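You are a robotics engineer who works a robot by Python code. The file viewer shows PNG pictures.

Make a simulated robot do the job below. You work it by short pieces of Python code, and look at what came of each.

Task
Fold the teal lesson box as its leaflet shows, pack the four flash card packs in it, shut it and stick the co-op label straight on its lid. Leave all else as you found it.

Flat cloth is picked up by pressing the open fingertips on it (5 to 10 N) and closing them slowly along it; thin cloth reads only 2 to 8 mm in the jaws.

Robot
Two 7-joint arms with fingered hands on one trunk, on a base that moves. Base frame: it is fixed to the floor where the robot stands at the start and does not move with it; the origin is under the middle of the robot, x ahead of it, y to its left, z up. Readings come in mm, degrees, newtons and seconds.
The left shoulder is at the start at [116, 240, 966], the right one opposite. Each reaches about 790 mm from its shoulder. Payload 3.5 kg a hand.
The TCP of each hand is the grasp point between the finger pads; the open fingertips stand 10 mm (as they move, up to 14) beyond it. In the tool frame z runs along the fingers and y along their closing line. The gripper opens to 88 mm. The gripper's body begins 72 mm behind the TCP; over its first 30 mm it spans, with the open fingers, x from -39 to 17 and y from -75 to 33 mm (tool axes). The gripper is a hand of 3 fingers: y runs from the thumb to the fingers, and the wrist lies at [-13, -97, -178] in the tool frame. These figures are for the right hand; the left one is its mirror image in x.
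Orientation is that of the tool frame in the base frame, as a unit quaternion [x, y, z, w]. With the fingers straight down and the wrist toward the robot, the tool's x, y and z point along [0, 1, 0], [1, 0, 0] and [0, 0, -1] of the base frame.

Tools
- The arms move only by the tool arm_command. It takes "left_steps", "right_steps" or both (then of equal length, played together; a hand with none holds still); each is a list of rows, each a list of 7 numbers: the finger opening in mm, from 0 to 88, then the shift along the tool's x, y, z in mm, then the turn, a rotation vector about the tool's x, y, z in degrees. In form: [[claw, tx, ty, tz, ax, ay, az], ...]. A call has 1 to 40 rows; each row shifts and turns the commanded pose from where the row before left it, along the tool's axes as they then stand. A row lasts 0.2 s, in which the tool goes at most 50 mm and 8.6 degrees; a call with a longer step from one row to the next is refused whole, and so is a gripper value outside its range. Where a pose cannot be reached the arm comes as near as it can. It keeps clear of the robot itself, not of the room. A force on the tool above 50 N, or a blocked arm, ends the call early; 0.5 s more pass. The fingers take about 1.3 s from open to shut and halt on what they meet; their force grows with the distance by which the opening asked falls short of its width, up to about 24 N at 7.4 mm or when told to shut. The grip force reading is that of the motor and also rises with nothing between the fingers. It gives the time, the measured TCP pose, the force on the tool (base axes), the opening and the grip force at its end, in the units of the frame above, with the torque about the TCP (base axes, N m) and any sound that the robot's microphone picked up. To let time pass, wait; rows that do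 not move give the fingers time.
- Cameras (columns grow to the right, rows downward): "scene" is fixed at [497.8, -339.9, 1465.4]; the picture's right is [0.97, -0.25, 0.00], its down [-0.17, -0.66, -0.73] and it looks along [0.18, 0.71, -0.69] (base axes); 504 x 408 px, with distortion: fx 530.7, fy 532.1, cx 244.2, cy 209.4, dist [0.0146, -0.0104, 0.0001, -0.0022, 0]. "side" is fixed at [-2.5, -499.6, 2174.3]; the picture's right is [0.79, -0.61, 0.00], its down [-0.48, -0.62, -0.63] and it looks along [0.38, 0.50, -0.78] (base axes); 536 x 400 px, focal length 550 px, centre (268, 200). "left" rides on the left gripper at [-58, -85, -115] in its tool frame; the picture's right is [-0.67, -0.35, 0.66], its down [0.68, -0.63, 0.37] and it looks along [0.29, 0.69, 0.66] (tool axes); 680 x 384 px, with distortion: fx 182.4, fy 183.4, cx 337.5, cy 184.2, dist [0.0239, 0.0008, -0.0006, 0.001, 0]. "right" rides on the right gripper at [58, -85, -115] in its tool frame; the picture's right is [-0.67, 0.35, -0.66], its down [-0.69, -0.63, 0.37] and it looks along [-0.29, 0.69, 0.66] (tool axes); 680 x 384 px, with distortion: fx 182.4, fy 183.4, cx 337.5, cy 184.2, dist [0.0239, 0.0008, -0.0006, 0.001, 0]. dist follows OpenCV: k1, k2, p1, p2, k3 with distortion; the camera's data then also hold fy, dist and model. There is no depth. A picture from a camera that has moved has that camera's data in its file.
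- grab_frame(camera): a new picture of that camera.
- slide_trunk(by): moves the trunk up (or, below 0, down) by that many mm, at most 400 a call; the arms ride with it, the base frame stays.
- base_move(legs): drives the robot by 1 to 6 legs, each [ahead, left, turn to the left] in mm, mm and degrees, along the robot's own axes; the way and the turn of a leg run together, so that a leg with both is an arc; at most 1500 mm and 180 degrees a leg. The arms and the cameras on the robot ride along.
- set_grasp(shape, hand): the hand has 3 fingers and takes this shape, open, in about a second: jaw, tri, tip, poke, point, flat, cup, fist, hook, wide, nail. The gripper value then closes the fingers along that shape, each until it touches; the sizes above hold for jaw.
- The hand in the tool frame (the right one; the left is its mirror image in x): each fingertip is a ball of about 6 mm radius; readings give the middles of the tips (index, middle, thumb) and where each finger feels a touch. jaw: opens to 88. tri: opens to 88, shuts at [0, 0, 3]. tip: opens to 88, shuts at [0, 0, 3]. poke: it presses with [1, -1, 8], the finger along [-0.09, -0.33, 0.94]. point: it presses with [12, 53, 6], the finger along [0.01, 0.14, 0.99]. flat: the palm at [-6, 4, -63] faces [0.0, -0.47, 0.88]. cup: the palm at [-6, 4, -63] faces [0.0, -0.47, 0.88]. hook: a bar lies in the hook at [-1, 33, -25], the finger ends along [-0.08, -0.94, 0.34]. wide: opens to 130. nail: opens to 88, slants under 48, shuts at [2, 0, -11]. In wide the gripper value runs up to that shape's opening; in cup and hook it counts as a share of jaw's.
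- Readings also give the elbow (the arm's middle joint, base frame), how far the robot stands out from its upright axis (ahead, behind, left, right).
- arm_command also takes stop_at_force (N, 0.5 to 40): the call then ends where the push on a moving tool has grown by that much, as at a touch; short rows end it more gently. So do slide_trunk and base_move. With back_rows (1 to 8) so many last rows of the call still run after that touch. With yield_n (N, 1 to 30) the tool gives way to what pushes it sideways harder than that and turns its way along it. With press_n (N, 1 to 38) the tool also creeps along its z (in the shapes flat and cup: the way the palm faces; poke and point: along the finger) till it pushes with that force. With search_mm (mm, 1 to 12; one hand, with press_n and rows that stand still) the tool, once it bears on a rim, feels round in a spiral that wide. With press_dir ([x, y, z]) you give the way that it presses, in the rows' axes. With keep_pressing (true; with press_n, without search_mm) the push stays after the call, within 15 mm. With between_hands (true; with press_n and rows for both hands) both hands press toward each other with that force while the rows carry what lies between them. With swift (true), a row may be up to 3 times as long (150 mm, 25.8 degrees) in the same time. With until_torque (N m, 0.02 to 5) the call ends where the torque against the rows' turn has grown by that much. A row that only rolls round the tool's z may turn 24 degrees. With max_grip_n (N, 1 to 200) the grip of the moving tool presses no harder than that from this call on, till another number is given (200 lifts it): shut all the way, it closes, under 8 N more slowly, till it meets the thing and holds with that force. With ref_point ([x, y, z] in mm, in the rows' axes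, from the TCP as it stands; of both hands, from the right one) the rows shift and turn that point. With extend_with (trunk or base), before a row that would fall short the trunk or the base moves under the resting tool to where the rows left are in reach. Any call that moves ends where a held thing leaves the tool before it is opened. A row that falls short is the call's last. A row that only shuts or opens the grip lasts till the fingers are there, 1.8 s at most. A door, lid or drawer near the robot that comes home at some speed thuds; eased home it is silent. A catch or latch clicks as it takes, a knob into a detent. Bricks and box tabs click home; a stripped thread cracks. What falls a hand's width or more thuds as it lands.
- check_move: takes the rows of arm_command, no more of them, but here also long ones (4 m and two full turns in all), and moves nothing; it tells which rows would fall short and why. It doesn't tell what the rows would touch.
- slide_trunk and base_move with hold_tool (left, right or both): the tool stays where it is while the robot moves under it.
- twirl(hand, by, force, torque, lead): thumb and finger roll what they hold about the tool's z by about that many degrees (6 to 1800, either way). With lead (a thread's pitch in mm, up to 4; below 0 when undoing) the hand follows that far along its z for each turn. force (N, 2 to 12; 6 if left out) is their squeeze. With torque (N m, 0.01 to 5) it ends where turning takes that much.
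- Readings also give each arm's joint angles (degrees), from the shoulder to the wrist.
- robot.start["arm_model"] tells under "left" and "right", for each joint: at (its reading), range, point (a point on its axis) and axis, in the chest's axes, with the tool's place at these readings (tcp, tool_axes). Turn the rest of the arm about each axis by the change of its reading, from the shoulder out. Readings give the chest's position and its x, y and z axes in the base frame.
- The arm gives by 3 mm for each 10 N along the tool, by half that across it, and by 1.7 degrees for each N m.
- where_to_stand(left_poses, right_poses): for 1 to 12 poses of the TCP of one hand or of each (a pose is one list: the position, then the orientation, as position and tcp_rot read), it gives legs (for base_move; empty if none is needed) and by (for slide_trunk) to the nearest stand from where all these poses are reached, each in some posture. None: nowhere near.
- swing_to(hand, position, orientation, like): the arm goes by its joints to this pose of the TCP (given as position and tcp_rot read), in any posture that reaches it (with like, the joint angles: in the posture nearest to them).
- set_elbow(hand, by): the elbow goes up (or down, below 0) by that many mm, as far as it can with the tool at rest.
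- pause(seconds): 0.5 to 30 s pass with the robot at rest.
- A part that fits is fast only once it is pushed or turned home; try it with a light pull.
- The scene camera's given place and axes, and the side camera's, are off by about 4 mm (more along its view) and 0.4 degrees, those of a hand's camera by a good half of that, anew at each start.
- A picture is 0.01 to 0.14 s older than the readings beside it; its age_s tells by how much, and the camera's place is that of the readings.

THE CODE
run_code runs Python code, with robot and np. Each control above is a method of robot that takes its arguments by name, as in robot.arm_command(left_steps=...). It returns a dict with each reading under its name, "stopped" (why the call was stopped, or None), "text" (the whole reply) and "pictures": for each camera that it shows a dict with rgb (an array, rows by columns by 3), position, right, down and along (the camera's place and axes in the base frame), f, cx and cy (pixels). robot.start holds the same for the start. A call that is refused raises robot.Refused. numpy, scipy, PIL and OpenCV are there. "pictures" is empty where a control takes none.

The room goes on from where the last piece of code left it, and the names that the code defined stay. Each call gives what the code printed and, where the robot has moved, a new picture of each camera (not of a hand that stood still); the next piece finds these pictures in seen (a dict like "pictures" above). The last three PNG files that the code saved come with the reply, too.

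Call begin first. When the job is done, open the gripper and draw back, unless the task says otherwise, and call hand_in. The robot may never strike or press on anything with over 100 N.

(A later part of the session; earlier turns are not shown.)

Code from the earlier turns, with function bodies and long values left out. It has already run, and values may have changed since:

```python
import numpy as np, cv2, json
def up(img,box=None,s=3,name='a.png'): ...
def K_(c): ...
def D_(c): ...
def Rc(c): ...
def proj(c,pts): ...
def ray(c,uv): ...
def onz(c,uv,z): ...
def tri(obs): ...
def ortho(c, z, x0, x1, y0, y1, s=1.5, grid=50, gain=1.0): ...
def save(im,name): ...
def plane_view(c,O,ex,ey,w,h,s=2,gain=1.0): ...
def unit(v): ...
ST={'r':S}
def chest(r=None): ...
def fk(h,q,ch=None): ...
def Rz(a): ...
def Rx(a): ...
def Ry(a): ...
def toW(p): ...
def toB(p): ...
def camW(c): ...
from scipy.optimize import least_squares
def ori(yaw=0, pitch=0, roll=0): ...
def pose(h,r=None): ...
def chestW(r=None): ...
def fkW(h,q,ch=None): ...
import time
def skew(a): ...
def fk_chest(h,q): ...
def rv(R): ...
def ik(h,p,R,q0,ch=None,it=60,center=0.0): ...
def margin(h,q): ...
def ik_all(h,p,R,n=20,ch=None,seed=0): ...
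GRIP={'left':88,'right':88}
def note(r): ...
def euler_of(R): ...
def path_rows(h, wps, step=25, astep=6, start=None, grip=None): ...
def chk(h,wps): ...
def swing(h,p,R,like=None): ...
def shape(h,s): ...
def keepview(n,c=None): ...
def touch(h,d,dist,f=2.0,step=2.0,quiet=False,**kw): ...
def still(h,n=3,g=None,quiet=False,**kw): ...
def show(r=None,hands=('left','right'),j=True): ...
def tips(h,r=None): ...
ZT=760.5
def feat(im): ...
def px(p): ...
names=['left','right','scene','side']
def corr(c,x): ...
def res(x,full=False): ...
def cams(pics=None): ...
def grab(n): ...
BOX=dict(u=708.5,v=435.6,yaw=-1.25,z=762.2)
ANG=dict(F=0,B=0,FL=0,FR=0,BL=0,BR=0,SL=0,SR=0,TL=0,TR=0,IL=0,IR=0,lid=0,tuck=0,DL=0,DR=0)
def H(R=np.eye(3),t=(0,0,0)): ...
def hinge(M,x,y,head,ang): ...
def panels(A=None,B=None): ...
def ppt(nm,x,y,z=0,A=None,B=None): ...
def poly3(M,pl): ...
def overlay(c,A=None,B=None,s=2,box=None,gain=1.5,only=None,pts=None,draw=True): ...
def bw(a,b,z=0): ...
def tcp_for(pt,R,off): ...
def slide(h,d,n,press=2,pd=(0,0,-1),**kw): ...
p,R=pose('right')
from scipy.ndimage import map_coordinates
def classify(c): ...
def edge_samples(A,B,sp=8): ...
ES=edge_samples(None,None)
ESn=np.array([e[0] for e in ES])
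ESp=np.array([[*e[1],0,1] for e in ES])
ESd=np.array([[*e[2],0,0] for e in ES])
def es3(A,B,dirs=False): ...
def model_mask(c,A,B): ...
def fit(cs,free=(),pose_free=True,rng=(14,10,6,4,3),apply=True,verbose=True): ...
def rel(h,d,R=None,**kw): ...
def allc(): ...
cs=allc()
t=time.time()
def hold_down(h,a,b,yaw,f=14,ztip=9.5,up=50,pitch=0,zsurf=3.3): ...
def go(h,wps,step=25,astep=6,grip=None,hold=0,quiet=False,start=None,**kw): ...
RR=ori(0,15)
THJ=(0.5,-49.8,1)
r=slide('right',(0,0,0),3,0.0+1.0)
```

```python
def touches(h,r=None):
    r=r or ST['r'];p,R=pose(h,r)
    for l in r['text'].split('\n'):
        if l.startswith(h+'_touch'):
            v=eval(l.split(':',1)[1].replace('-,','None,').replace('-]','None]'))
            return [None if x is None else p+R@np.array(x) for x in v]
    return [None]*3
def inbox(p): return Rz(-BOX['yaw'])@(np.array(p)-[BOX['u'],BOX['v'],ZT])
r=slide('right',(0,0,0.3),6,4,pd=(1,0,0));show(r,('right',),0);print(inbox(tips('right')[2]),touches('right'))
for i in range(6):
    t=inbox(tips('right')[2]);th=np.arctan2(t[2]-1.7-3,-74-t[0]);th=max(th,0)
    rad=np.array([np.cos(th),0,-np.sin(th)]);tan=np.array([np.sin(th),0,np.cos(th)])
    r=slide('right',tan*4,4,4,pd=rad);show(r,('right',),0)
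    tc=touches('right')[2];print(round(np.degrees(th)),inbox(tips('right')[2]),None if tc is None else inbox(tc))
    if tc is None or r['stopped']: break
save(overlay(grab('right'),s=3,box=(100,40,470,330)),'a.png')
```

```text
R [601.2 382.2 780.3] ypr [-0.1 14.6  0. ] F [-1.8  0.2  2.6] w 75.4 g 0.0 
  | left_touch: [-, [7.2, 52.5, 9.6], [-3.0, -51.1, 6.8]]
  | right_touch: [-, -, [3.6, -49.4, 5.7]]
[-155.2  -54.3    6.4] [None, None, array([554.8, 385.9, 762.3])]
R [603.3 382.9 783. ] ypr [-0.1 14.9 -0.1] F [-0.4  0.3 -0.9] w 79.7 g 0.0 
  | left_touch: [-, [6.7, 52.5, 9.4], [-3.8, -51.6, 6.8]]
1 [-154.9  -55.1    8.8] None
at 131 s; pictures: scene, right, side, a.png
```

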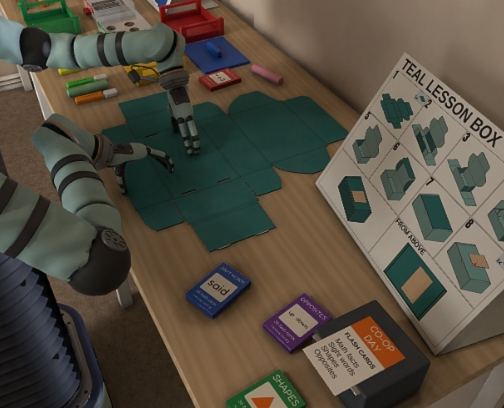

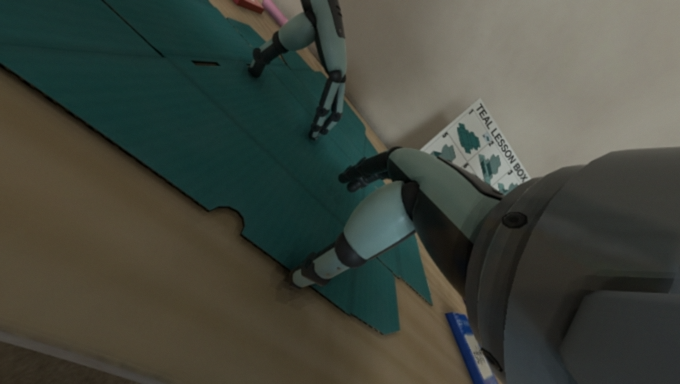

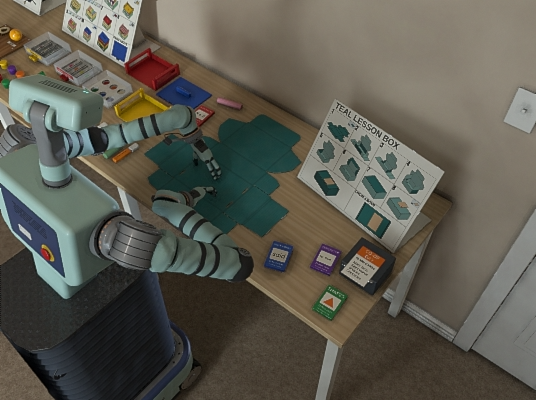

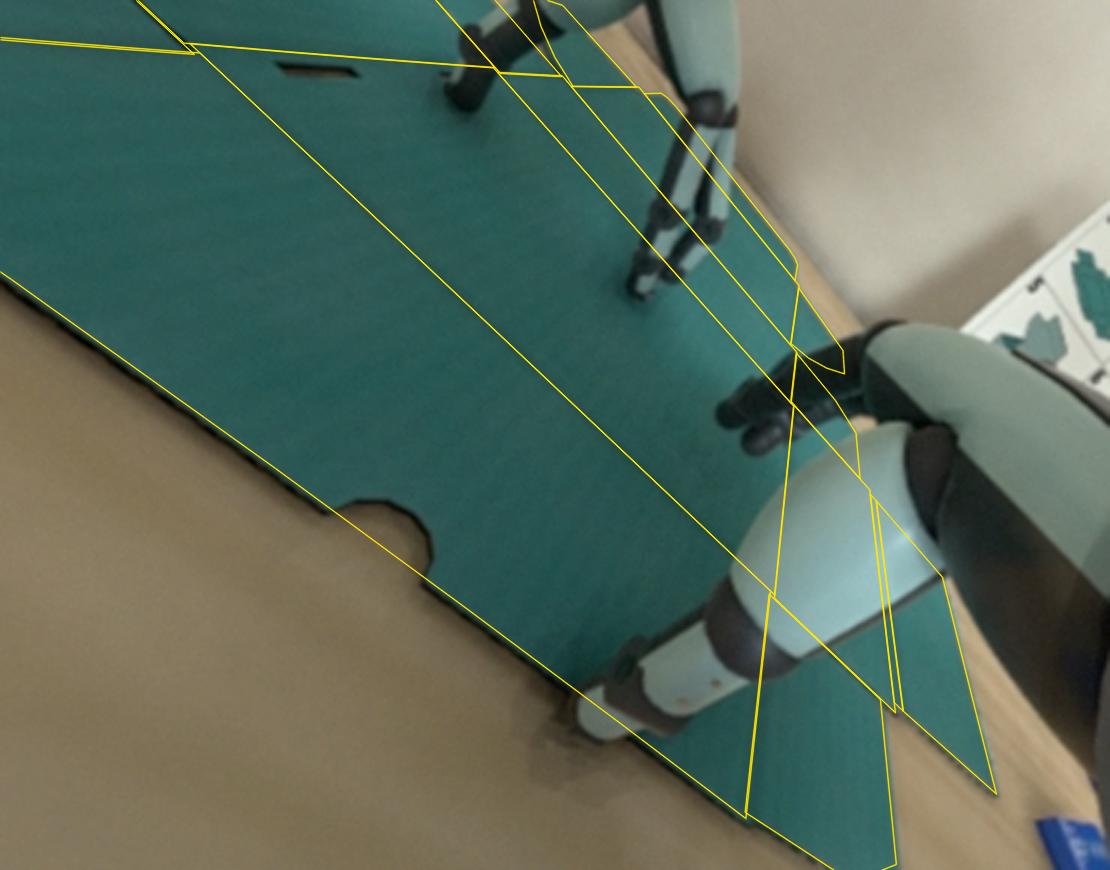

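```python
def stepw(h,d,n=1,hold=2,dR=None,**kw):
    p,R=pose(h);t=R.T@np.array(d,float)/n;w=np.zeros(3) if dR is None else R.T@np.array(dR,float)/n
    g=float(GRIP[h])
    return note(robot.arm_command(**{h+'_steps':[[g]+[float(x) for x in t]+[float(x) for x in w]]*n+[[g,0,0,0,0,0,0]]*hold},**kw))
def force(h,r=None):
    r=r or ST['r'];return toW(r[h+'_mean force'] if (h+'_mean force') in r['text'] else r[h+'_force'])
def rep(h,k):
    tc=touches(h)[k];print('tip',inbox(tips(h)[k]),'tcp',inbox(pose(h)[0]),'F',force(h),'w',ST['r'][h+'_gripper_width'],'touch',None if tc is None else inbox(tc),ST['r']['stopped'] or '')
    return tc
stepw('right',(-4,0,0));rep('right',2)
stepw('right',(0,0,-2));rep('right',2)
for i in range(12):
    stepw('right',(1.2,0,0));rep('right',2)
    if force('right')[0]<-4: break
```

```text
tip [-159.6  -56.6    9.8] tcp [-111.5  -57.    24. ] F [-0.2  0.5 -0.1] w 85.4 touch None 
tip [-157.3  -56.4    8. ] tcp [-109.2  -56.8   22.1] F [ 0.1 -0.   0.2] w 85.4 touch None 
tip [-159.4  -56.9    6.3] tcp [-111.4  -57.2   20.4] F [-0.1 -0.1  0.1] w 85.4 touch None 
tip [-157.2  -57.     7.2] tcp [-109.1  -57.4   21.3] F [ 0.1 -0.3  0.1] w 85.4 touch None 
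tip [-155.2  -55.1    5.3] tcp [-107.2  -55.3   19.5] F [-0.6 -0.5  0.1] w 79.7 touch [-150.6  -54.7    1. ] 
tip [-154.3  -56.3    5.7] tcp [-106.2  -56.6   19.8] F [-1.2 -0.   0.4] w 77.3 touch [-151.3  -56.9    2.1] 
tip [-150.3  -58.1    6.8] tcp [-105.4  -58.2   20.2] F [-1.2  0.1  1.9] w 76.4 touch [-150.2  -58.9    0.8] 
tip [-151.3  -56.4    7.7] tcp [-105.3  -56.5   20.7] F [-1.5  0.2  3. ] w 76.4 touch [-150.2  -56.     3.1] 
tip [-148.5  -55.5    9.4] tcp [-102.8  -56.9   21.8] F [-1.9 -0.2  0.7] w 77.2 touch [-149.3  -58.1    2.6] 
tip [-147.7  -55.4    7.3] tcp [-102.2  -56.4   19.9] F [-2.3 -0.5  1.5] w 77.1 touch [-150.8  -58.6   -0. ] 
tip [-149.6  -56.4    5.8] tcp [-101.7  -56.    19.7] F [-3.7 -0.2  1.2] w 76.6 touch [-150.3  -58.5   -0.3] 
tip [-148.   -55.3    7.9] tcp [-101.2  -56.8   21.5] F [-3.7  0.4  2.6] w 77.4 touch [-150.9  -59.7    2.3] 
tip [-148.5  -55.2    7.9] tcp [-100.2  -55.7   21.4] F [-4.9 -0.1  2.8] w 77.4 touch [-151.1  -59.     2.4]
at 146 s; pictures: scene, right, side
```

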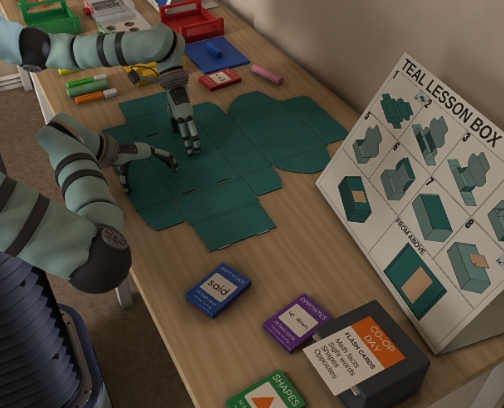

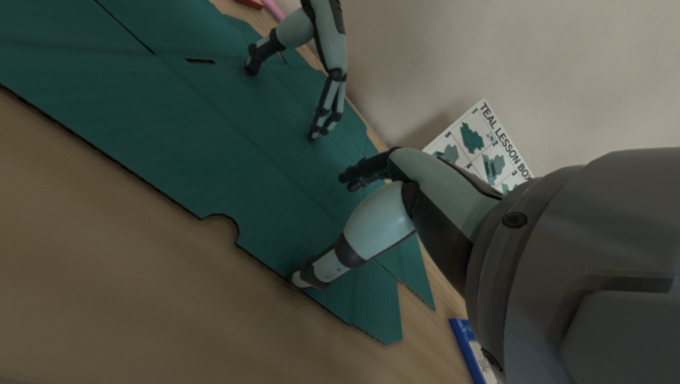

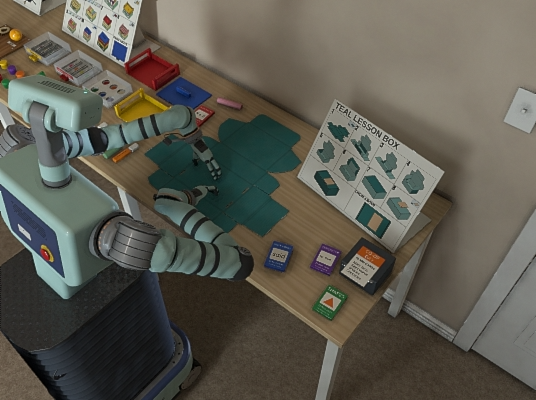

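```python
zc=2.4;ac=-151.
for i in range(14):
    th=np.arctan2(max(zc-2,0),-74-ac);rad=np.array([np.cos(th),0,-np.sin(th)]);tan=np.array([np.sin(th),0,np.cos(th)])
    fr=-force('right')@rad
    stepw('right',tan*(1.5 if i<4 else 3)+rad*np.clip((5-fr)*0.6,-1,1.5));tc=rep('right',2)
    if tc is None or ST['r']['stopped']: break
    ac,_,zc=inbox(tc)
save(overlay(grab('right'),s=3,box=(100,40,470,330)),'a.png')
```

```text
tip [-147.7  -57.1    8.1] tcp [-99.5 -57.6  21.7] F [-5.1  0.2 -0.1] w 77.4 touch [-150.7  -61.6    2. ] 
tip [-147.5  -55.4    9.2] tcp [-99.3 -56.   22.9] F [-4.1 -0.1 -0.1] w 77.4 touch [-150.   -60.2    3.1] 
tip [-146.8  -56.6   11.5] tcp [-98.6 -57.2  25.1] F [-5.3 -0.7 -0.6] w 77.4 touch [-149.2  -61.2    6.4] 
tip [-146.5  -56.6   11.9] tcp [-98.3 -57.3  25.5] F [-5.1 -0.5 -0.7] w 77.4 touch [-148.9  -61.3    6.1] 
tip [-145.3  -56.7   16.6] tcp [-97.2 -57.3  30.5] F [-0.2 -0.2  0.2] w 85.7 touch None
at 153 s; pictures: scene, right, side, a.png
```

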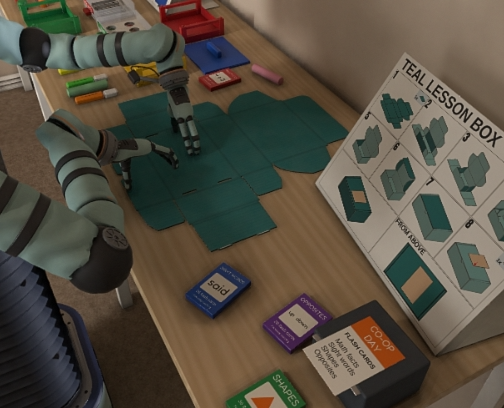

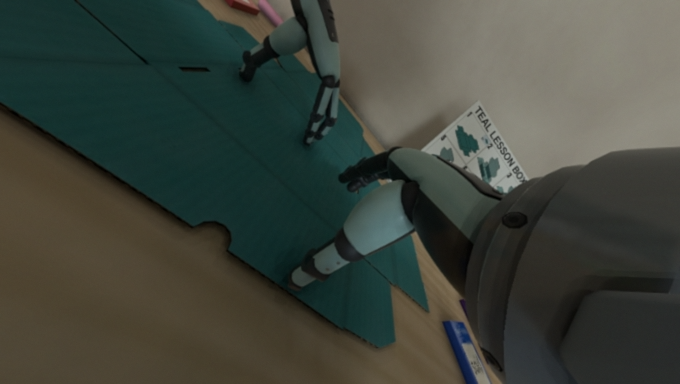

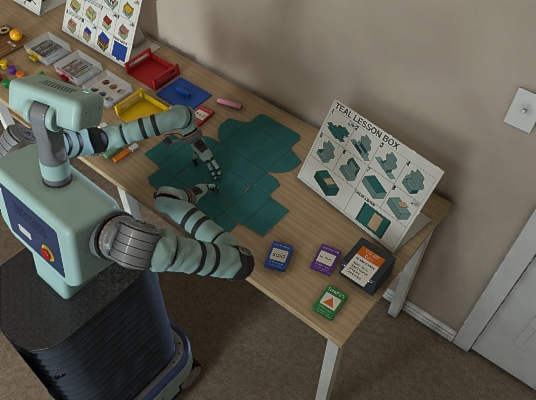

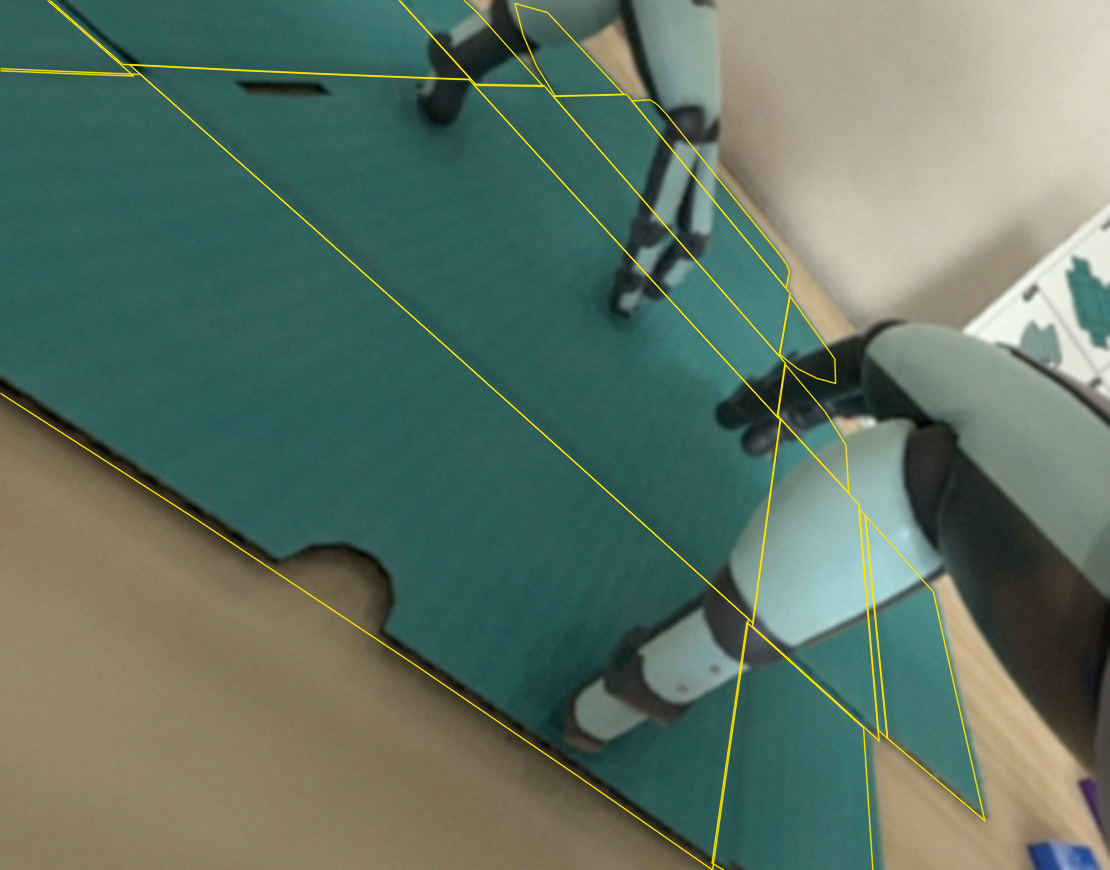

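```python
rel('right',(0,-60,90),R=ori(20,10),quiet=True);rel('left',(0,0,70),quiet=True)
cs=allc();fit(cs)
save(np.vstack([ortho(cs[1],ZT,470,560,150,750,2,50,1.4),ortho(cs[2],ZT,470,560,150,750,2,50,1.4),ortho(cs[0],ZT,470,560,150,750,2,50,1.4),ortho(cs[3],ZT,470,560,150,750,2,50,1.4)]),'a.png')
r=note(robot.base_move(legs=[[-100,0,0]]));show();print(r['robot x, y, heading'],chestW()[0])
```

```text
fit {'u': (711.4, 0.2), 'v': (436.9, 0.3), 'yaw': (0.5, 0.1)} n [95, 132, 167, 201] med 0.32
L [627.3 486.4 832.7] ypr [-89.8   0.8   0. ] F [-1.  -0.2  0.9] w 81.9 g 0.1 q [ 60  25 -31  75 104 -96 -20]
R [516.9 321.9 879.2] ypr [20.   9.9  0.1] F [ 0.4 -0.7 -0.6] w 85.4 g 0.0 q [ 60  65 -61 138  53 -85  96]
[-25.7, 450.0, 11.9] [  99.3  447.4 1114.4]
at 162 s; pictures: scene, right, left, side, a.png
```

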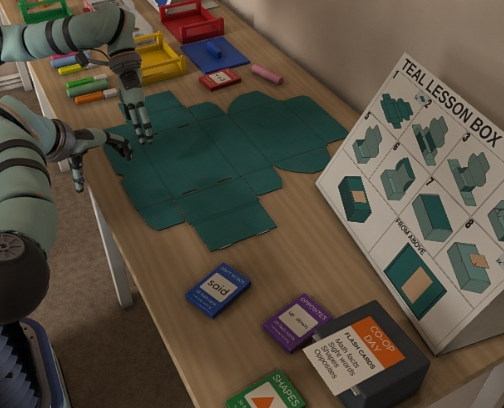

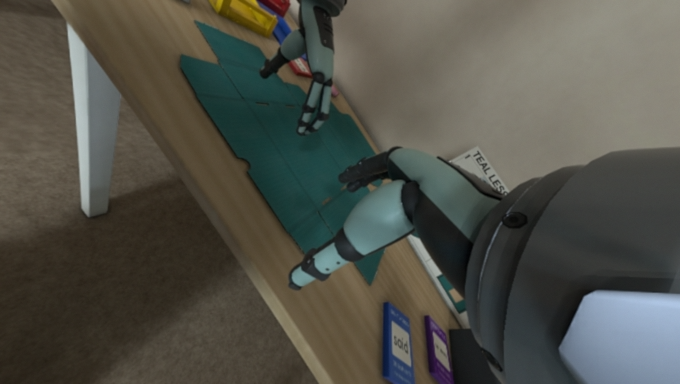

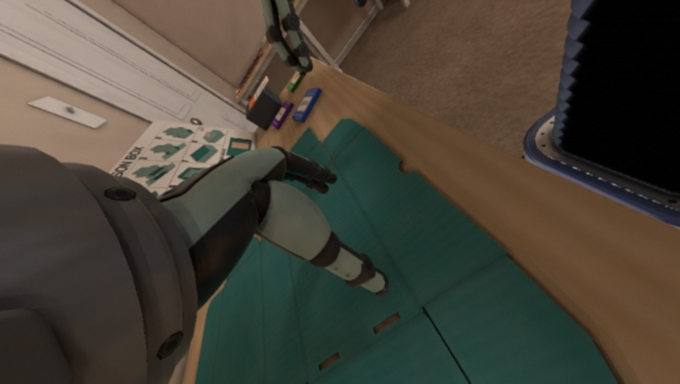

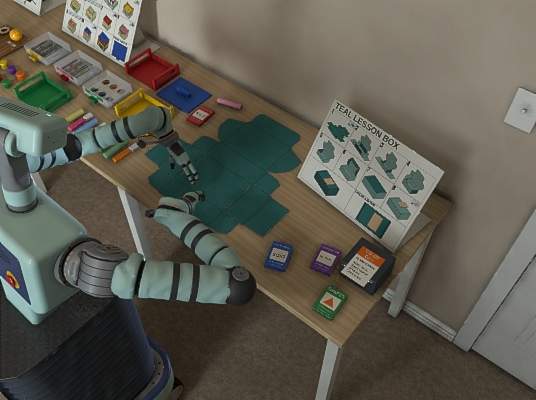

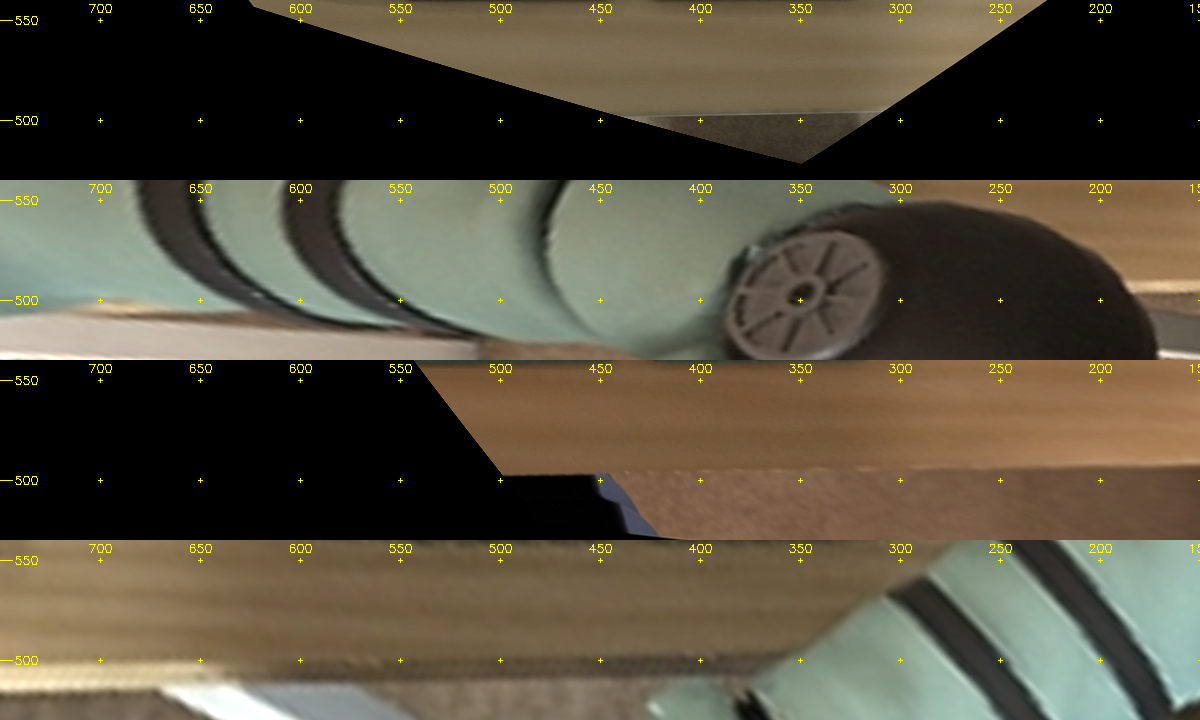

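```python
hold_down('left',15,0,-90,6,pitch=1)
r=slide('left',(-125,0,0),25,6);show(r,('left',))
rel('left',(0,0,40),quiet=True)
BOX['u']-=125
cs=allc();fit(cs,['F'])
```

```text
L [707.1 447.2 798.5] ypr [-89.5   0.5   0.1] F [ 0.1  0.1 -0.3] w 81.9 g 0.0 q [ 84   4 -10  11  85 -86 -57]
  | left hand out of reach, approached as far as the arm can: row 3 (row 3: the arm is stretched; short by 0.0 mm and 0.0 degrees)
L [580.4 446.6 771.8] ypr [-89.3   1.3   0.3] F [1.8 0.5 5.8] w 80.5 g 0.1 q [  47    9  -20   81   85 -104  -20]
  | left_touch: [-, [6.5, 52.0, 10.5], -]
fit {'u': (583.7, 1.2), 'v': (431.9, 2.1), 'yaw': (-0.7, 0.5), 'F': (-0.1, 50.0)} n [4, 20, 20] med 0.46
at 177 s; pictures: scene, left, side
```

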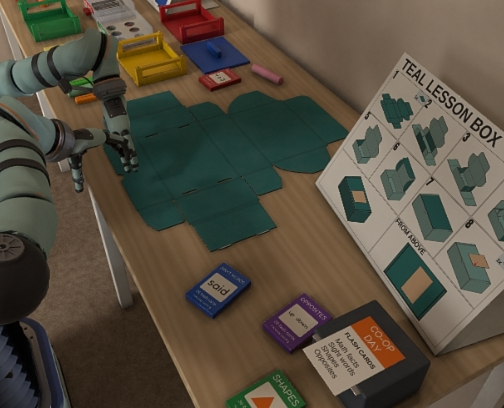

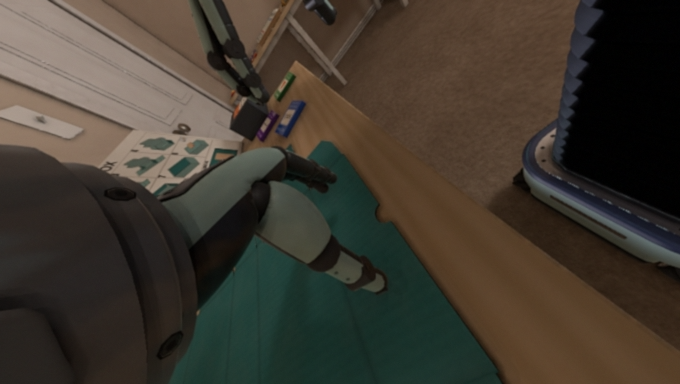

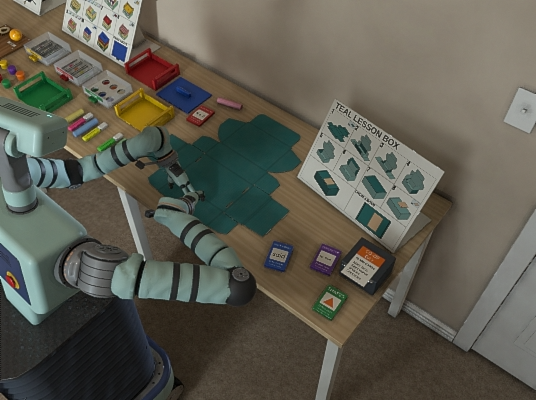

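```python
BOX.update(u=711.4,v=436.9,yaw=0.5)
cs=allc();fit(cs)
def reach(h,wps,verbose=False):
    q=np.array(ST['r'][h+'_joint angles']);p,R=pose(h);worst=0;ch=chestW()
    for w in wps:
        p1=np.array(w[0],float) if w[0] is not None else p;R1=w[1] if w[1] is not None else R
        v=rv(R.T@R1);n=max(1,int(max(np.linalg.norm(p1-p)/40,np.degrees(np.linalg.norm(v))/12)))
        for i in range(1,n+1):
            q,e=ik(h,p+(p1-p)*i/n,R@cv2.Rodrigues(v*i/n)[0],q,ch,center=0.3);worst=max(worst,e)
        if verbose: print('   ',p1,'q',np.round(q).astype(int),'err',round(e,1),'elbow',fk(h,q,ch)[2][3],'wrist',fk(h,q,ch)[2][5])
        p,R=p1,R1
    return worst,q
def go(h,wps,step=25,astep=6,grip=None,hold=0,quiet=False,start=None,check=True,**kw):
    if check:
        e,q=reach(h,wps)
        if e>3 or q[3]<20: reach(h,wps,True);raise RuntimeError('unreachable %.1f'%e)
    rows,g=path_rows(h,wps,step,astep,grip=grip,start=start);rows+=[[float(g),0,0,0,0,0,0]]*hold
    GRIP[h]=g
    for i in range(0,len(rows),40):
        r=note(robot.arm_command(**{h+'_steps':rows[i:i+40]},**kw))
        if r['stopped']: break
    short='out of reach' in r['text'] or 'short by' in r['text']
    if not quiet or short or (r['stopped'] and 'stop_at_force' not in kw): show(r,(h,))
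    if short or (r['stopped'] and 'stop_at_force' not in kw): raise RuntimeError('move fell short or stopped')
    return r
hold_down('left',-100,10,-80,6,pitch=1)
r=slide('left',(-75,0,0),19,6);show(r,('left',))
rel('left',(0,0,40),quiet=True)
BOX['u']-=72
cs=allc();fit(cs,['F'],rng=(20,14,10,6,4,3))
```

```text
fit {'u': (712.1, 0.2), 'v': (437.8, 0.3), 'yaw': (0.4, 0.1)} n [31, 140, 209, 185] med 0.2
L [611.6 446.4 772.1] ypr [-79.6   1.5  -0.1] F [0.5 0.6 4.1] w 79.9 g 0.0 q [ 51  13 -24  76  82 -92 -16]
  | left_touch: [-, [8.5, 52.2, 8.5], [0.5, -50.9, 6.9]]
L [536.6 446.3 770.7] ypr [-79.4   1.6   0. ] F [ 2.  -1.   4.7] w 80.7 g 0.0 q [ 40  16 -29  96  80 -94  -4]
  | left_touch: [-, [11.0, 53.4, 8.4], -]
fit {'u': (708.1, 0.2), 'v': (437.3, 0.3), 'yaw': (0.3, 0.1), 'F': (0.3, 0.4)} n [23, 136, 212, 180] med 0.21
at 191 s; pictures: scene, left, side
```

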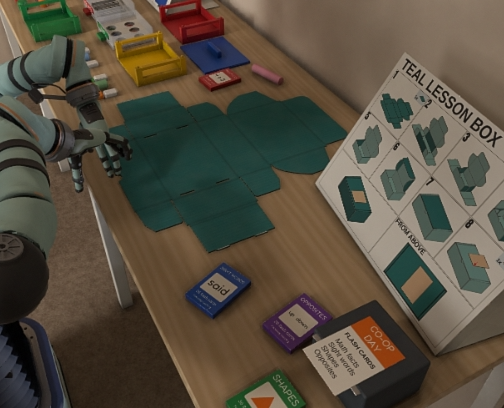

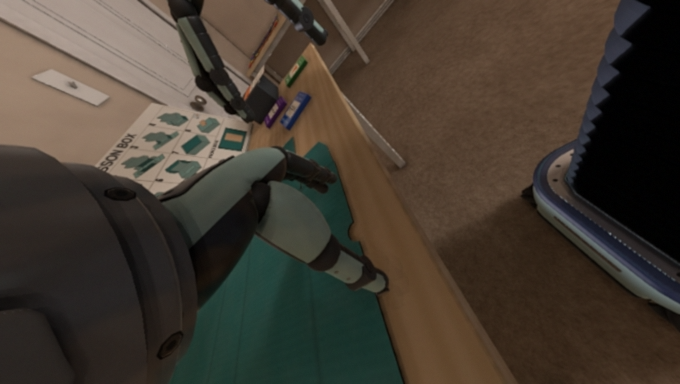

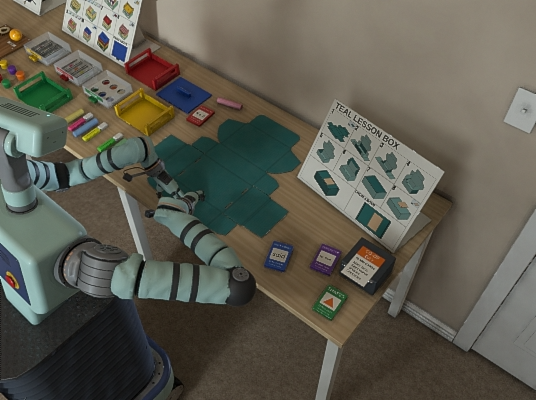

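```python
rel('right',(0,-80,30),quiet=True)
rel('left',(40,0,20),quiet=True)
shape('left','poke')
PK={'left':np.array([-2.,-0.5,2.3]),'right':np.array([2.,-0.5,2.3])}
RL=ori(-35,27)
go('left',[(tcp_for(bw(-30,0,50),RL,PK['left']),RL),(tcp_for(bw(-30,0,16),RL,PK['left']),RL)],quiet=True)
touch('left',(0,0,-1),12,1.5,1.0);print(ST['r']['left_fingertips'],tips('left'))
r=slide('left',(0,0,0),4,4);show(r,('left',))
r=slide('left',(-30,0,0),10,4);show(r,('left',))
cs=allc();fit(cs,['F'],rng=(20,14,10,6,4,3))
```

```text
[[-0.8, 4.6, 3.6], [8.8, -2.5, -37.1], [-8.9, 1.5, -32.9]] 0.0
STOPPED: stopped in row 12 (left hand): the force on the tool changed by as much as was asked; the commanded pose now lies on the row's line, as far along as t
L [678.5 439.5 770.3] ypr [-35.2  27.3   0.3] F [ 1.  -0.   1.1] w 0.0 g 0.0 q [ 39  12 -29  83  31 -42  16]
  | left_touch: [[-2.7, -1.0, 6.9], -, -]
[[-1.8, 1.2, 2.9], [7.9, -2.6, -38.4], [-5.1, -2.5, -33.8]] [[679.4 436.7 768.3]
 [666.7 457.4 803.3]
 [661.  445.5 799.2]]
L [679.  439.2 769.8] ypr [-35.3  27.5   0.3] F [0.6 0.  2.9] w 0.0 g 0.2 q [ 39  12 -29  83  30 -42  16]
  | left_touch: [[-2.1, 0.0, 7.2], -, -]
L [647.9 439.  768.7] ypr [-35.3  27.5   0.3] F [1.7 0.3 4.6] w 0.0 g 0.0 q [ 34  12 -29  90  28 -45  18]
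  | left_touch: [[-2.0, -1.3, 5.7], -, -]
fit {'u': (702.7, 0.2), 'v': (437.1, 0.3), 'yaw': (0.3, 0.1), 'F': (0.6, 0.4)} n [35, 163, 213, 186] med 0.22
at 208 s; pictures: scene, right, left, side
```

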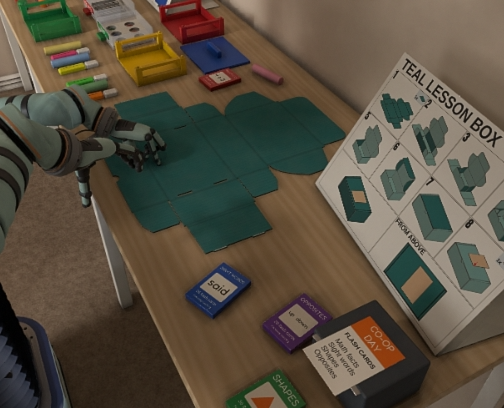

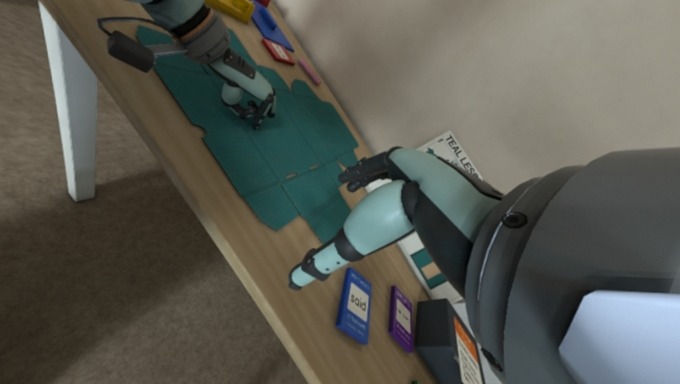

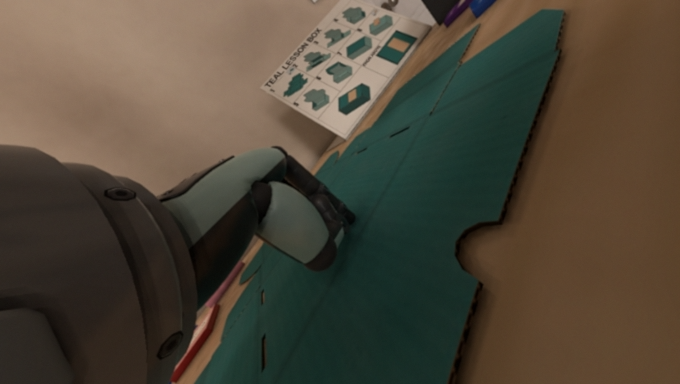

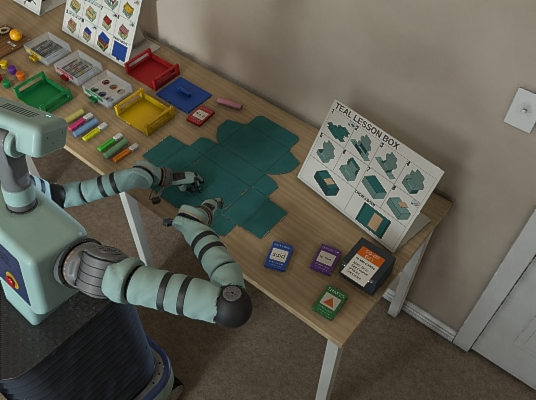

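```python
rel('left',(-30,120,150),R=ori(-15,20),quiet=True)
shape('right','poke')
go('right',[((600,220,920),ori(15,20))],quiet=True)
r=note(robot.slide_trunk(by=-70));print(chestW()[0]);show()
for h,s in[('left',1),('right',-1)]:
    R=ori(-15*s,20);print(reach(h,[(tcp_for(bw(88,235*s,50),R,PK[h]),R),(tcp_for(bw(88,235*s,6),R,PK[h]),R),(tcp_for(bw(-50,235*s,6),R,PK[h]),R)],True))
```

```text
[[1.2, 6.5, 3.4], [-8.2, -2.0, -36.2], [9.4, 0.5, -32.8]] 0.1
[ 132.   447.1 1035.6]
L [618.7 559.3 848.9] ypr [-15.2  20.    0.2] F [-0.2 -0.2 -0.8] w 0.0 g 0.0 q [  39    4   -6  129   40 -112   41]
R [598.3 220.6 852. ] ypr [15.1 19.9 -0.3] F [-0.1  0.6  0. ] w 0.1 g 0.1 q [ 42  79 -28 135  52 -67  78]
    [789.6 674.7 812.8] q [ 53  27   0  85  50 -74  20] err 0.0 elbow [389.8 777.5 827.7] wrist [646.1 726.2 946.8]
    [789.6 674.7 768.8] q [ 50  26  -2  82  47 -66  16] err 0.0 elbow [377.1 775.7 814.9] wrist [646.1 726.2 902.8]
    [651.6 673.9 768.8] q [ 28  28  -1 117  48 -79  30] err 0.0 elbow [270.  811.1 766.9] wrist [508.1 725.4 902.8]
(np.float64(5.796914039811764e-13), array([ 27.6,  27.6,  -0.8, 117. ,  47.5, -78.7,  29.9]))
    [792.3 200.6 812.8] q [ 64  57 -41  84  59 -48  42] err 0.0 elbow [396.4  12.2 935.8] wrist [648.9 149.1 946.8]
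    [792.3 200.6 768.8] q [ 61  54 -42  81  54 -43  40] err 0.0 elbow [392.5  19.7 914.4] wrist [648.9 149.1 902.8]
    [654.3 199.8 768.8] q [ 38  67 -32 117  41 -54  63] err 0.0 elbow [299.4 -46.1 910. ] wrist [510.9 148.3 902.8]
(np.float64(3.8657704262548816e-13), array([ 38.4,  66.7, -32.2, 116.5,  41.1, -53.5,  63.2]))
at 214 s; pictures: scene, right, left, side
```

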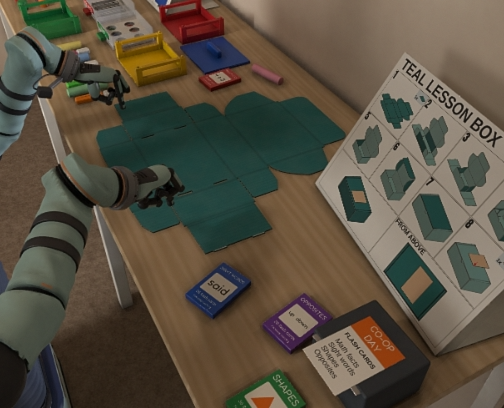

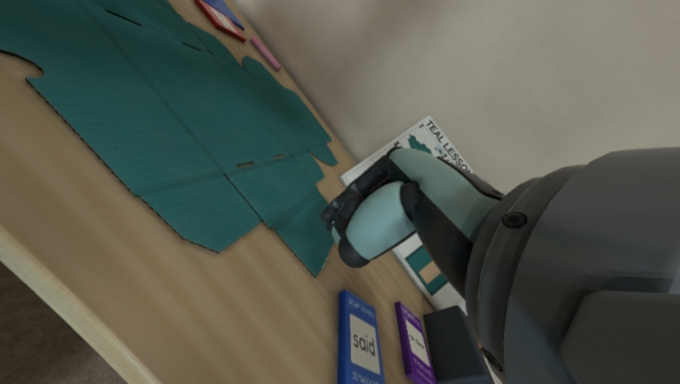

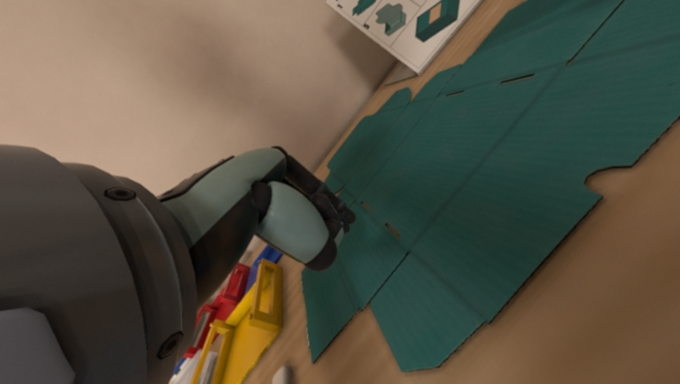

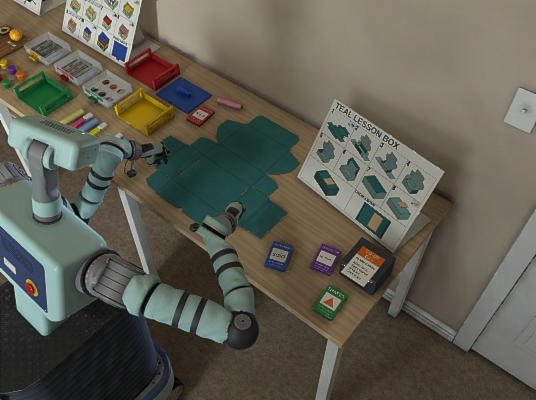

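```python
r=note(robot.set_elbow(hand='left',by=130));show();print(toW(r['left_elbow']))
for h,s in[('left',1),('right',-1)]:
    R=ori(-15*s,18)
    go(h,[(tcp_for(bw(86,232*s,60),R,PK[h]),R),(tcp_for(bw(86,232*s,14),R,PK[h]),R)],quiet=True)
    touch(h,(0,0,-1),14,1.5,1.0);print(inbox(tips(h)[0]),toW(ST['r'][h+'_elbow']))
def slide2(d,n,press=1.5,**kw):
    a={}
    for h in('left','right'):
        p,R=pose(h);t=R.T@np.array(d,float)/n;a[h+'_steps']=[[float(GRIP[h])]+[float(x) for x in t]+[0,0,0]]*n
    if press: kw.update(press_n=press,press_dir=[float(x) for x in R.T@np.array([0,0,-1.])])
    return note(robot.arm_command(**a,**kw))
r=slide2((-50,0,0),16,1.5);show()
BOX['u']-=40
cs=allc();fit(cs,['F'],rng=(20,14,10,6,4,3))
```

```text
L [618.9 559.6 847.6] ypr [-15.2  19.9   0.2] F [-0.4 -0.6 -0.8] w 0.0 g 0.1 q [ 55  50 -37 130  51 -96  84]
R [599.8 221.2 850.6] ypr [15.3 19.9 -0.3] F [ 0.1  0.2 -0.4] w 0.1 g 0.1 q [ 42  79 -28 135  52 -67  78]
[381.2 867.  881.9]
STOPPED: stopped in row 10 (left hand): the force on the tool changed by as much as was asked; the commanded pose now lies on the row's line, as far along as t
L [788.1 673.6 767.9] ypr [-14.8  17.8  -0.5] F [-0.9  0.9  1.6] w 0.0 g 0.0 q [ 59  50 -36  83  53 -51  41]
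[ 88.9 233.2   4.2] [393.9 861.3 895.1]
STOPPED: stopped in row 10 (right hand): the force on the tool changed by as much as was asked; the commanded pose now lies on the row's line, as far along as 
R [791.1 201.3 767.9] ypr [15.1 18.1  0.3] F [ 0.6 -0.1  0.8] w 0.1 g 0.1 q [ 61  54 -41  82  56 -46  40]
  | left_touch: [[-4.1, 2.9, 8.9], -, -]
  | right_touch: [[1.4, -1.7, 7.0], -, -]
[  86.8 -234.6    5.6] [390.3  22.2 916. ]
L [737.3 672.7 766.6] ypr [-14.8  17.9  -0.2] F [0.7 0.1 0. ] w 0.0 g 0.0 q [ 51  54 -33  98  50 -56  50]
R [740.6 202.4 767.3] ypr [15.1 18.1  0.3] F [-0.3  0.6  0. ] w 0.1 g 0.0 q [ 53  59 -38  96  51 -50  49]
  | left_touch: [[-3.0, -5.3, 4.5], -, -]
  | right_touch: [[3.8, -4.8, 5.3], -, -]
fit {'u': (664.5, 0.2), 'v': (437.4, 0.3), 'yaw': (0.3, 0.1), 'F': (-0.1, 0.8)} n [59, 80, 198, 193] med 0.21
at 230 s; pictures: scene, right, left, side
```

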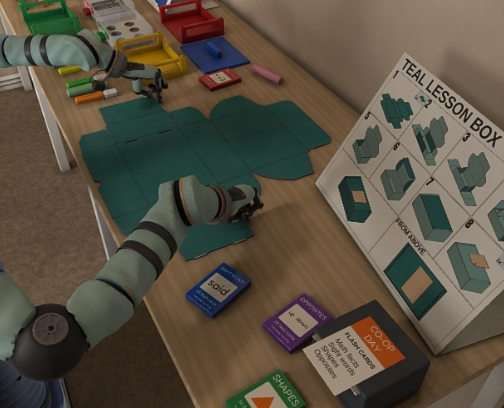

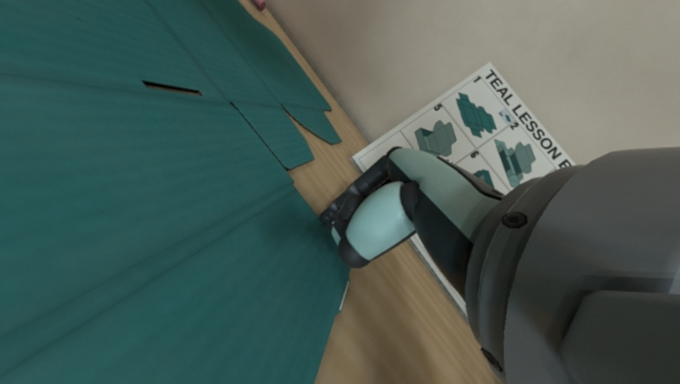

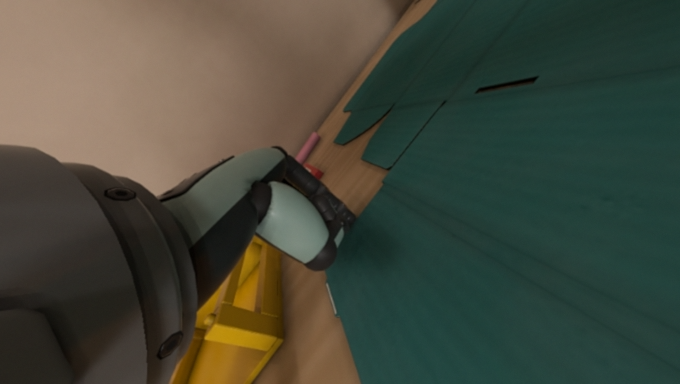

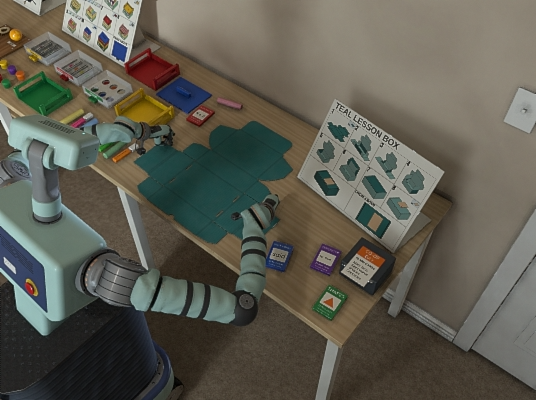

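```python
r=slide2((-80,0,0),25,1.5);show()
for h in('left','right'): rel(h,(4,0,70),quiet=True)
BOX['u']-=80
cs=allc();fit(cs,['F'],rng=(14,10,6,4,3))
shape('left','jaw');shape('right','jaw')
print(reach('left',[(bw(15,50,70),ori(-90)),(bw(15,50,10),ori(-90))],True))
def arcF(th,r=62,off=8):
    t=np.radians(th);return np.array([-74-r*np.cos(t)-off*np.sin(t),1.7+r*np.sin(t)-off*np.cos(t)])
def wpF(th,b,pitch,yaw=0,r=62,off=8):
    a,z=arcF(th,r,off);R=ori(yaw,pitch);return (tcp_for(bw(a,b,z),R,THJ),R)
for yaw in(0,20,40):
    print(reach('right',[(bw(-130,-100,80),ori(yaw,30)),wpF(-10,-55,50,yaw,95),wpF(0,-55,50,yaw),wpF(45,-55,40,yaw),wpF(90,-55,25,yaw),wpF(130,-55,15,yaw)],True))
```

```text
L [658.8 672.2 767.4] ypr [-14.8  18.1  -0.4] F [0.6 0.6 2.6] w 0.0 g 0.1 q [ 38  59 -28 116  45 -62  60]
R [661.4 202.  766.8] ypr [15.1 18.1  0.3] F [1.  0.8 1.3] w 0.1 g 0.1 q [ 40  66 -32 115  45 -55  61]
  | left_touch: [[-2.6, 0.7, 8.6], -, -]
  | right_touch: [[2.2, -1.3, 6.8], -, -]
fit {'u': (586.1, 0.2), 'v': (437.5, 0.3), 'yaw': (0.1, 0.0), 'F': (-0.8, 1.1)} n [87, 100, 217, 186] med 0.22
[[-2.3, 43.3, 3.5], [9.3, 43.2, 2.9], [-0.3, -46.7, 2.2]] 77.4
[[4.2, 46.2, 3.1], [-8.7, 44.8, 4.0], [-0.7, -46.5, 1.0]] 80.2
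    [601.  487.5 830.5] q [ 77  46 -48  96 117 -84  -7] err 0.0 elbow [448.8 813.2 953.6] wrist [ 613.7  584.4 1008.4]
    [601.  487.5 770.5] q [ 70  42 -49  93 110 -80 -13] err 0.0 elbow [436.8 808.6 916.8] wrist [613.7 584.4 948.4]
(np.float64(4.2537719614005497e-13), array([ 70.5,  42.4, -48.8,  93.2, 110.2, -80.1, -12.7]))
    [456.3 337.2 840.5] q [-35 -21 -46 137 -42 -35   4] err 85.6 elbow [-20.4 342.8 827. ] wrist [262.8 382.2 855. ]
    [451.3 381.6 776.6] q [-39 -21 -40 133 -65  -5  31] err 0.0 elbow [-32.5 341.6 837.3] wrist [252.8 368.9 816.7]
    [481.5 381.7 793. ] q [-20 -11 -39 134 -59 -28  42] err 0.0 elbow [ 14.  285.9 775.5] wrist [283.  369.  833.1]
    [500.3 381.7 833.2] q [ -3 -12 -40 141 -31 -65  34] err 0.0 elbow [ 90.6 285.6 743.6] wrist [311.7 369.  907.1]
    [549.  381.8 846.2] q [  27   -9  -28  136    1 -109   50] err 0.0 elbow [236.2 279.7 738. ] wrist [386.  369.1 966.4]
    [593.8 381.9 828.7] q [  37  -10  -17  125   14 -118   54] err 0.0 elbow [287.2 288.7 755.8] wrist [454.2 369.2 975.4]
(np.float64(85.5909209933162), array([  37.1,  -10.1,  -16.8,  124.6,   14.3, -118.1,   53.6]))
    [456.3 337.2 840.5] q [ -2 -21 -18 135  14 -63  -8] err 112.8 elbow [104.1 322.  753.2] wrist [366.6 316.8 870. ]
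    [449.6 392.3 776.6] q [-27  -9 -29 138  32 -23 -42] err 0.0 elbow [-16.4 274.5 792. ] wrist [267.4 312.5 816.7]
    [479.8 392.4 793. ] q [-20 -12 -27 139  25 -30 -30] err 0.0 elbow [ 18.1 284.  772.6] wrist [297.5 312.6 833.1]
    [498.2 394.6 833.2] q [ -7 -21 -26 139  10 -54 -11] err 32.0 elbow [ 81.3 325.7 761. ] wrist [340.9 335.  883.8]
    [546.4 397.1 846.2] q [  25  -10  -19  139   23 -105   31] err 0.0 elbow [232.8 277.6 736.8] wrist [397.6 329.4 966.4]
    [591.1 398.3 828.7] q [  38   -6  -13  126   34 -116   40] err 0.0 elbow [296.7 265.3 753.7] wrist [464.2 338.6 975.4]
(np.float64(112.80713770230987), array([  37.8,   -5.7,  -12.5,  125.9,   34.4, -115.7,   40.4]))
    [456.3 337.2 840.5] q [ 13  14   0 140  71 -84   7] err 70.6 elbow [184.2 137.9 730.3] wrist [400.2 197.8 910.1]
    [444.3 401.8 776.6] q [-19  -7 -16 139  67 -50 -49] err 0.0 elbow [ 17.9 252.6 765.1] wrist [300.4 264.5 816.7]
    [474.5 401.9 793. ] q [ -9  -3 -16 138  59 -49 -35] err 0.0 elbow [ 60.2 228.1 742.8] wrist [330.6 264.5 833.1]
    [491.8 405.9 833.2] q [  4 -21  -8 138  53 -81 -22] err 28.9 elbow [130.7 318.5 746.8] wrist [378.3 279.6 887.4]
    [538.8 410.6 846.2] q [  29   -5  -10  137   52 -109   22] err 0.0 elbow [255.5 250.6 736.7] wrist [422.1 296.1 966.4]
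    [582.9 412.7 828.7] q [  41    4  -11  124   58 -113   33] err 0.0 elbow [320.4 218.7 759. ] wrist [484.1 313.3 975.4]
(np.float64(70.55260403891862), array([  40.6,    3.9,  -11. ,  124. ,   57.7, -113.4,   32.7]))
at 241 s; pictures: scene, right, left, side
```

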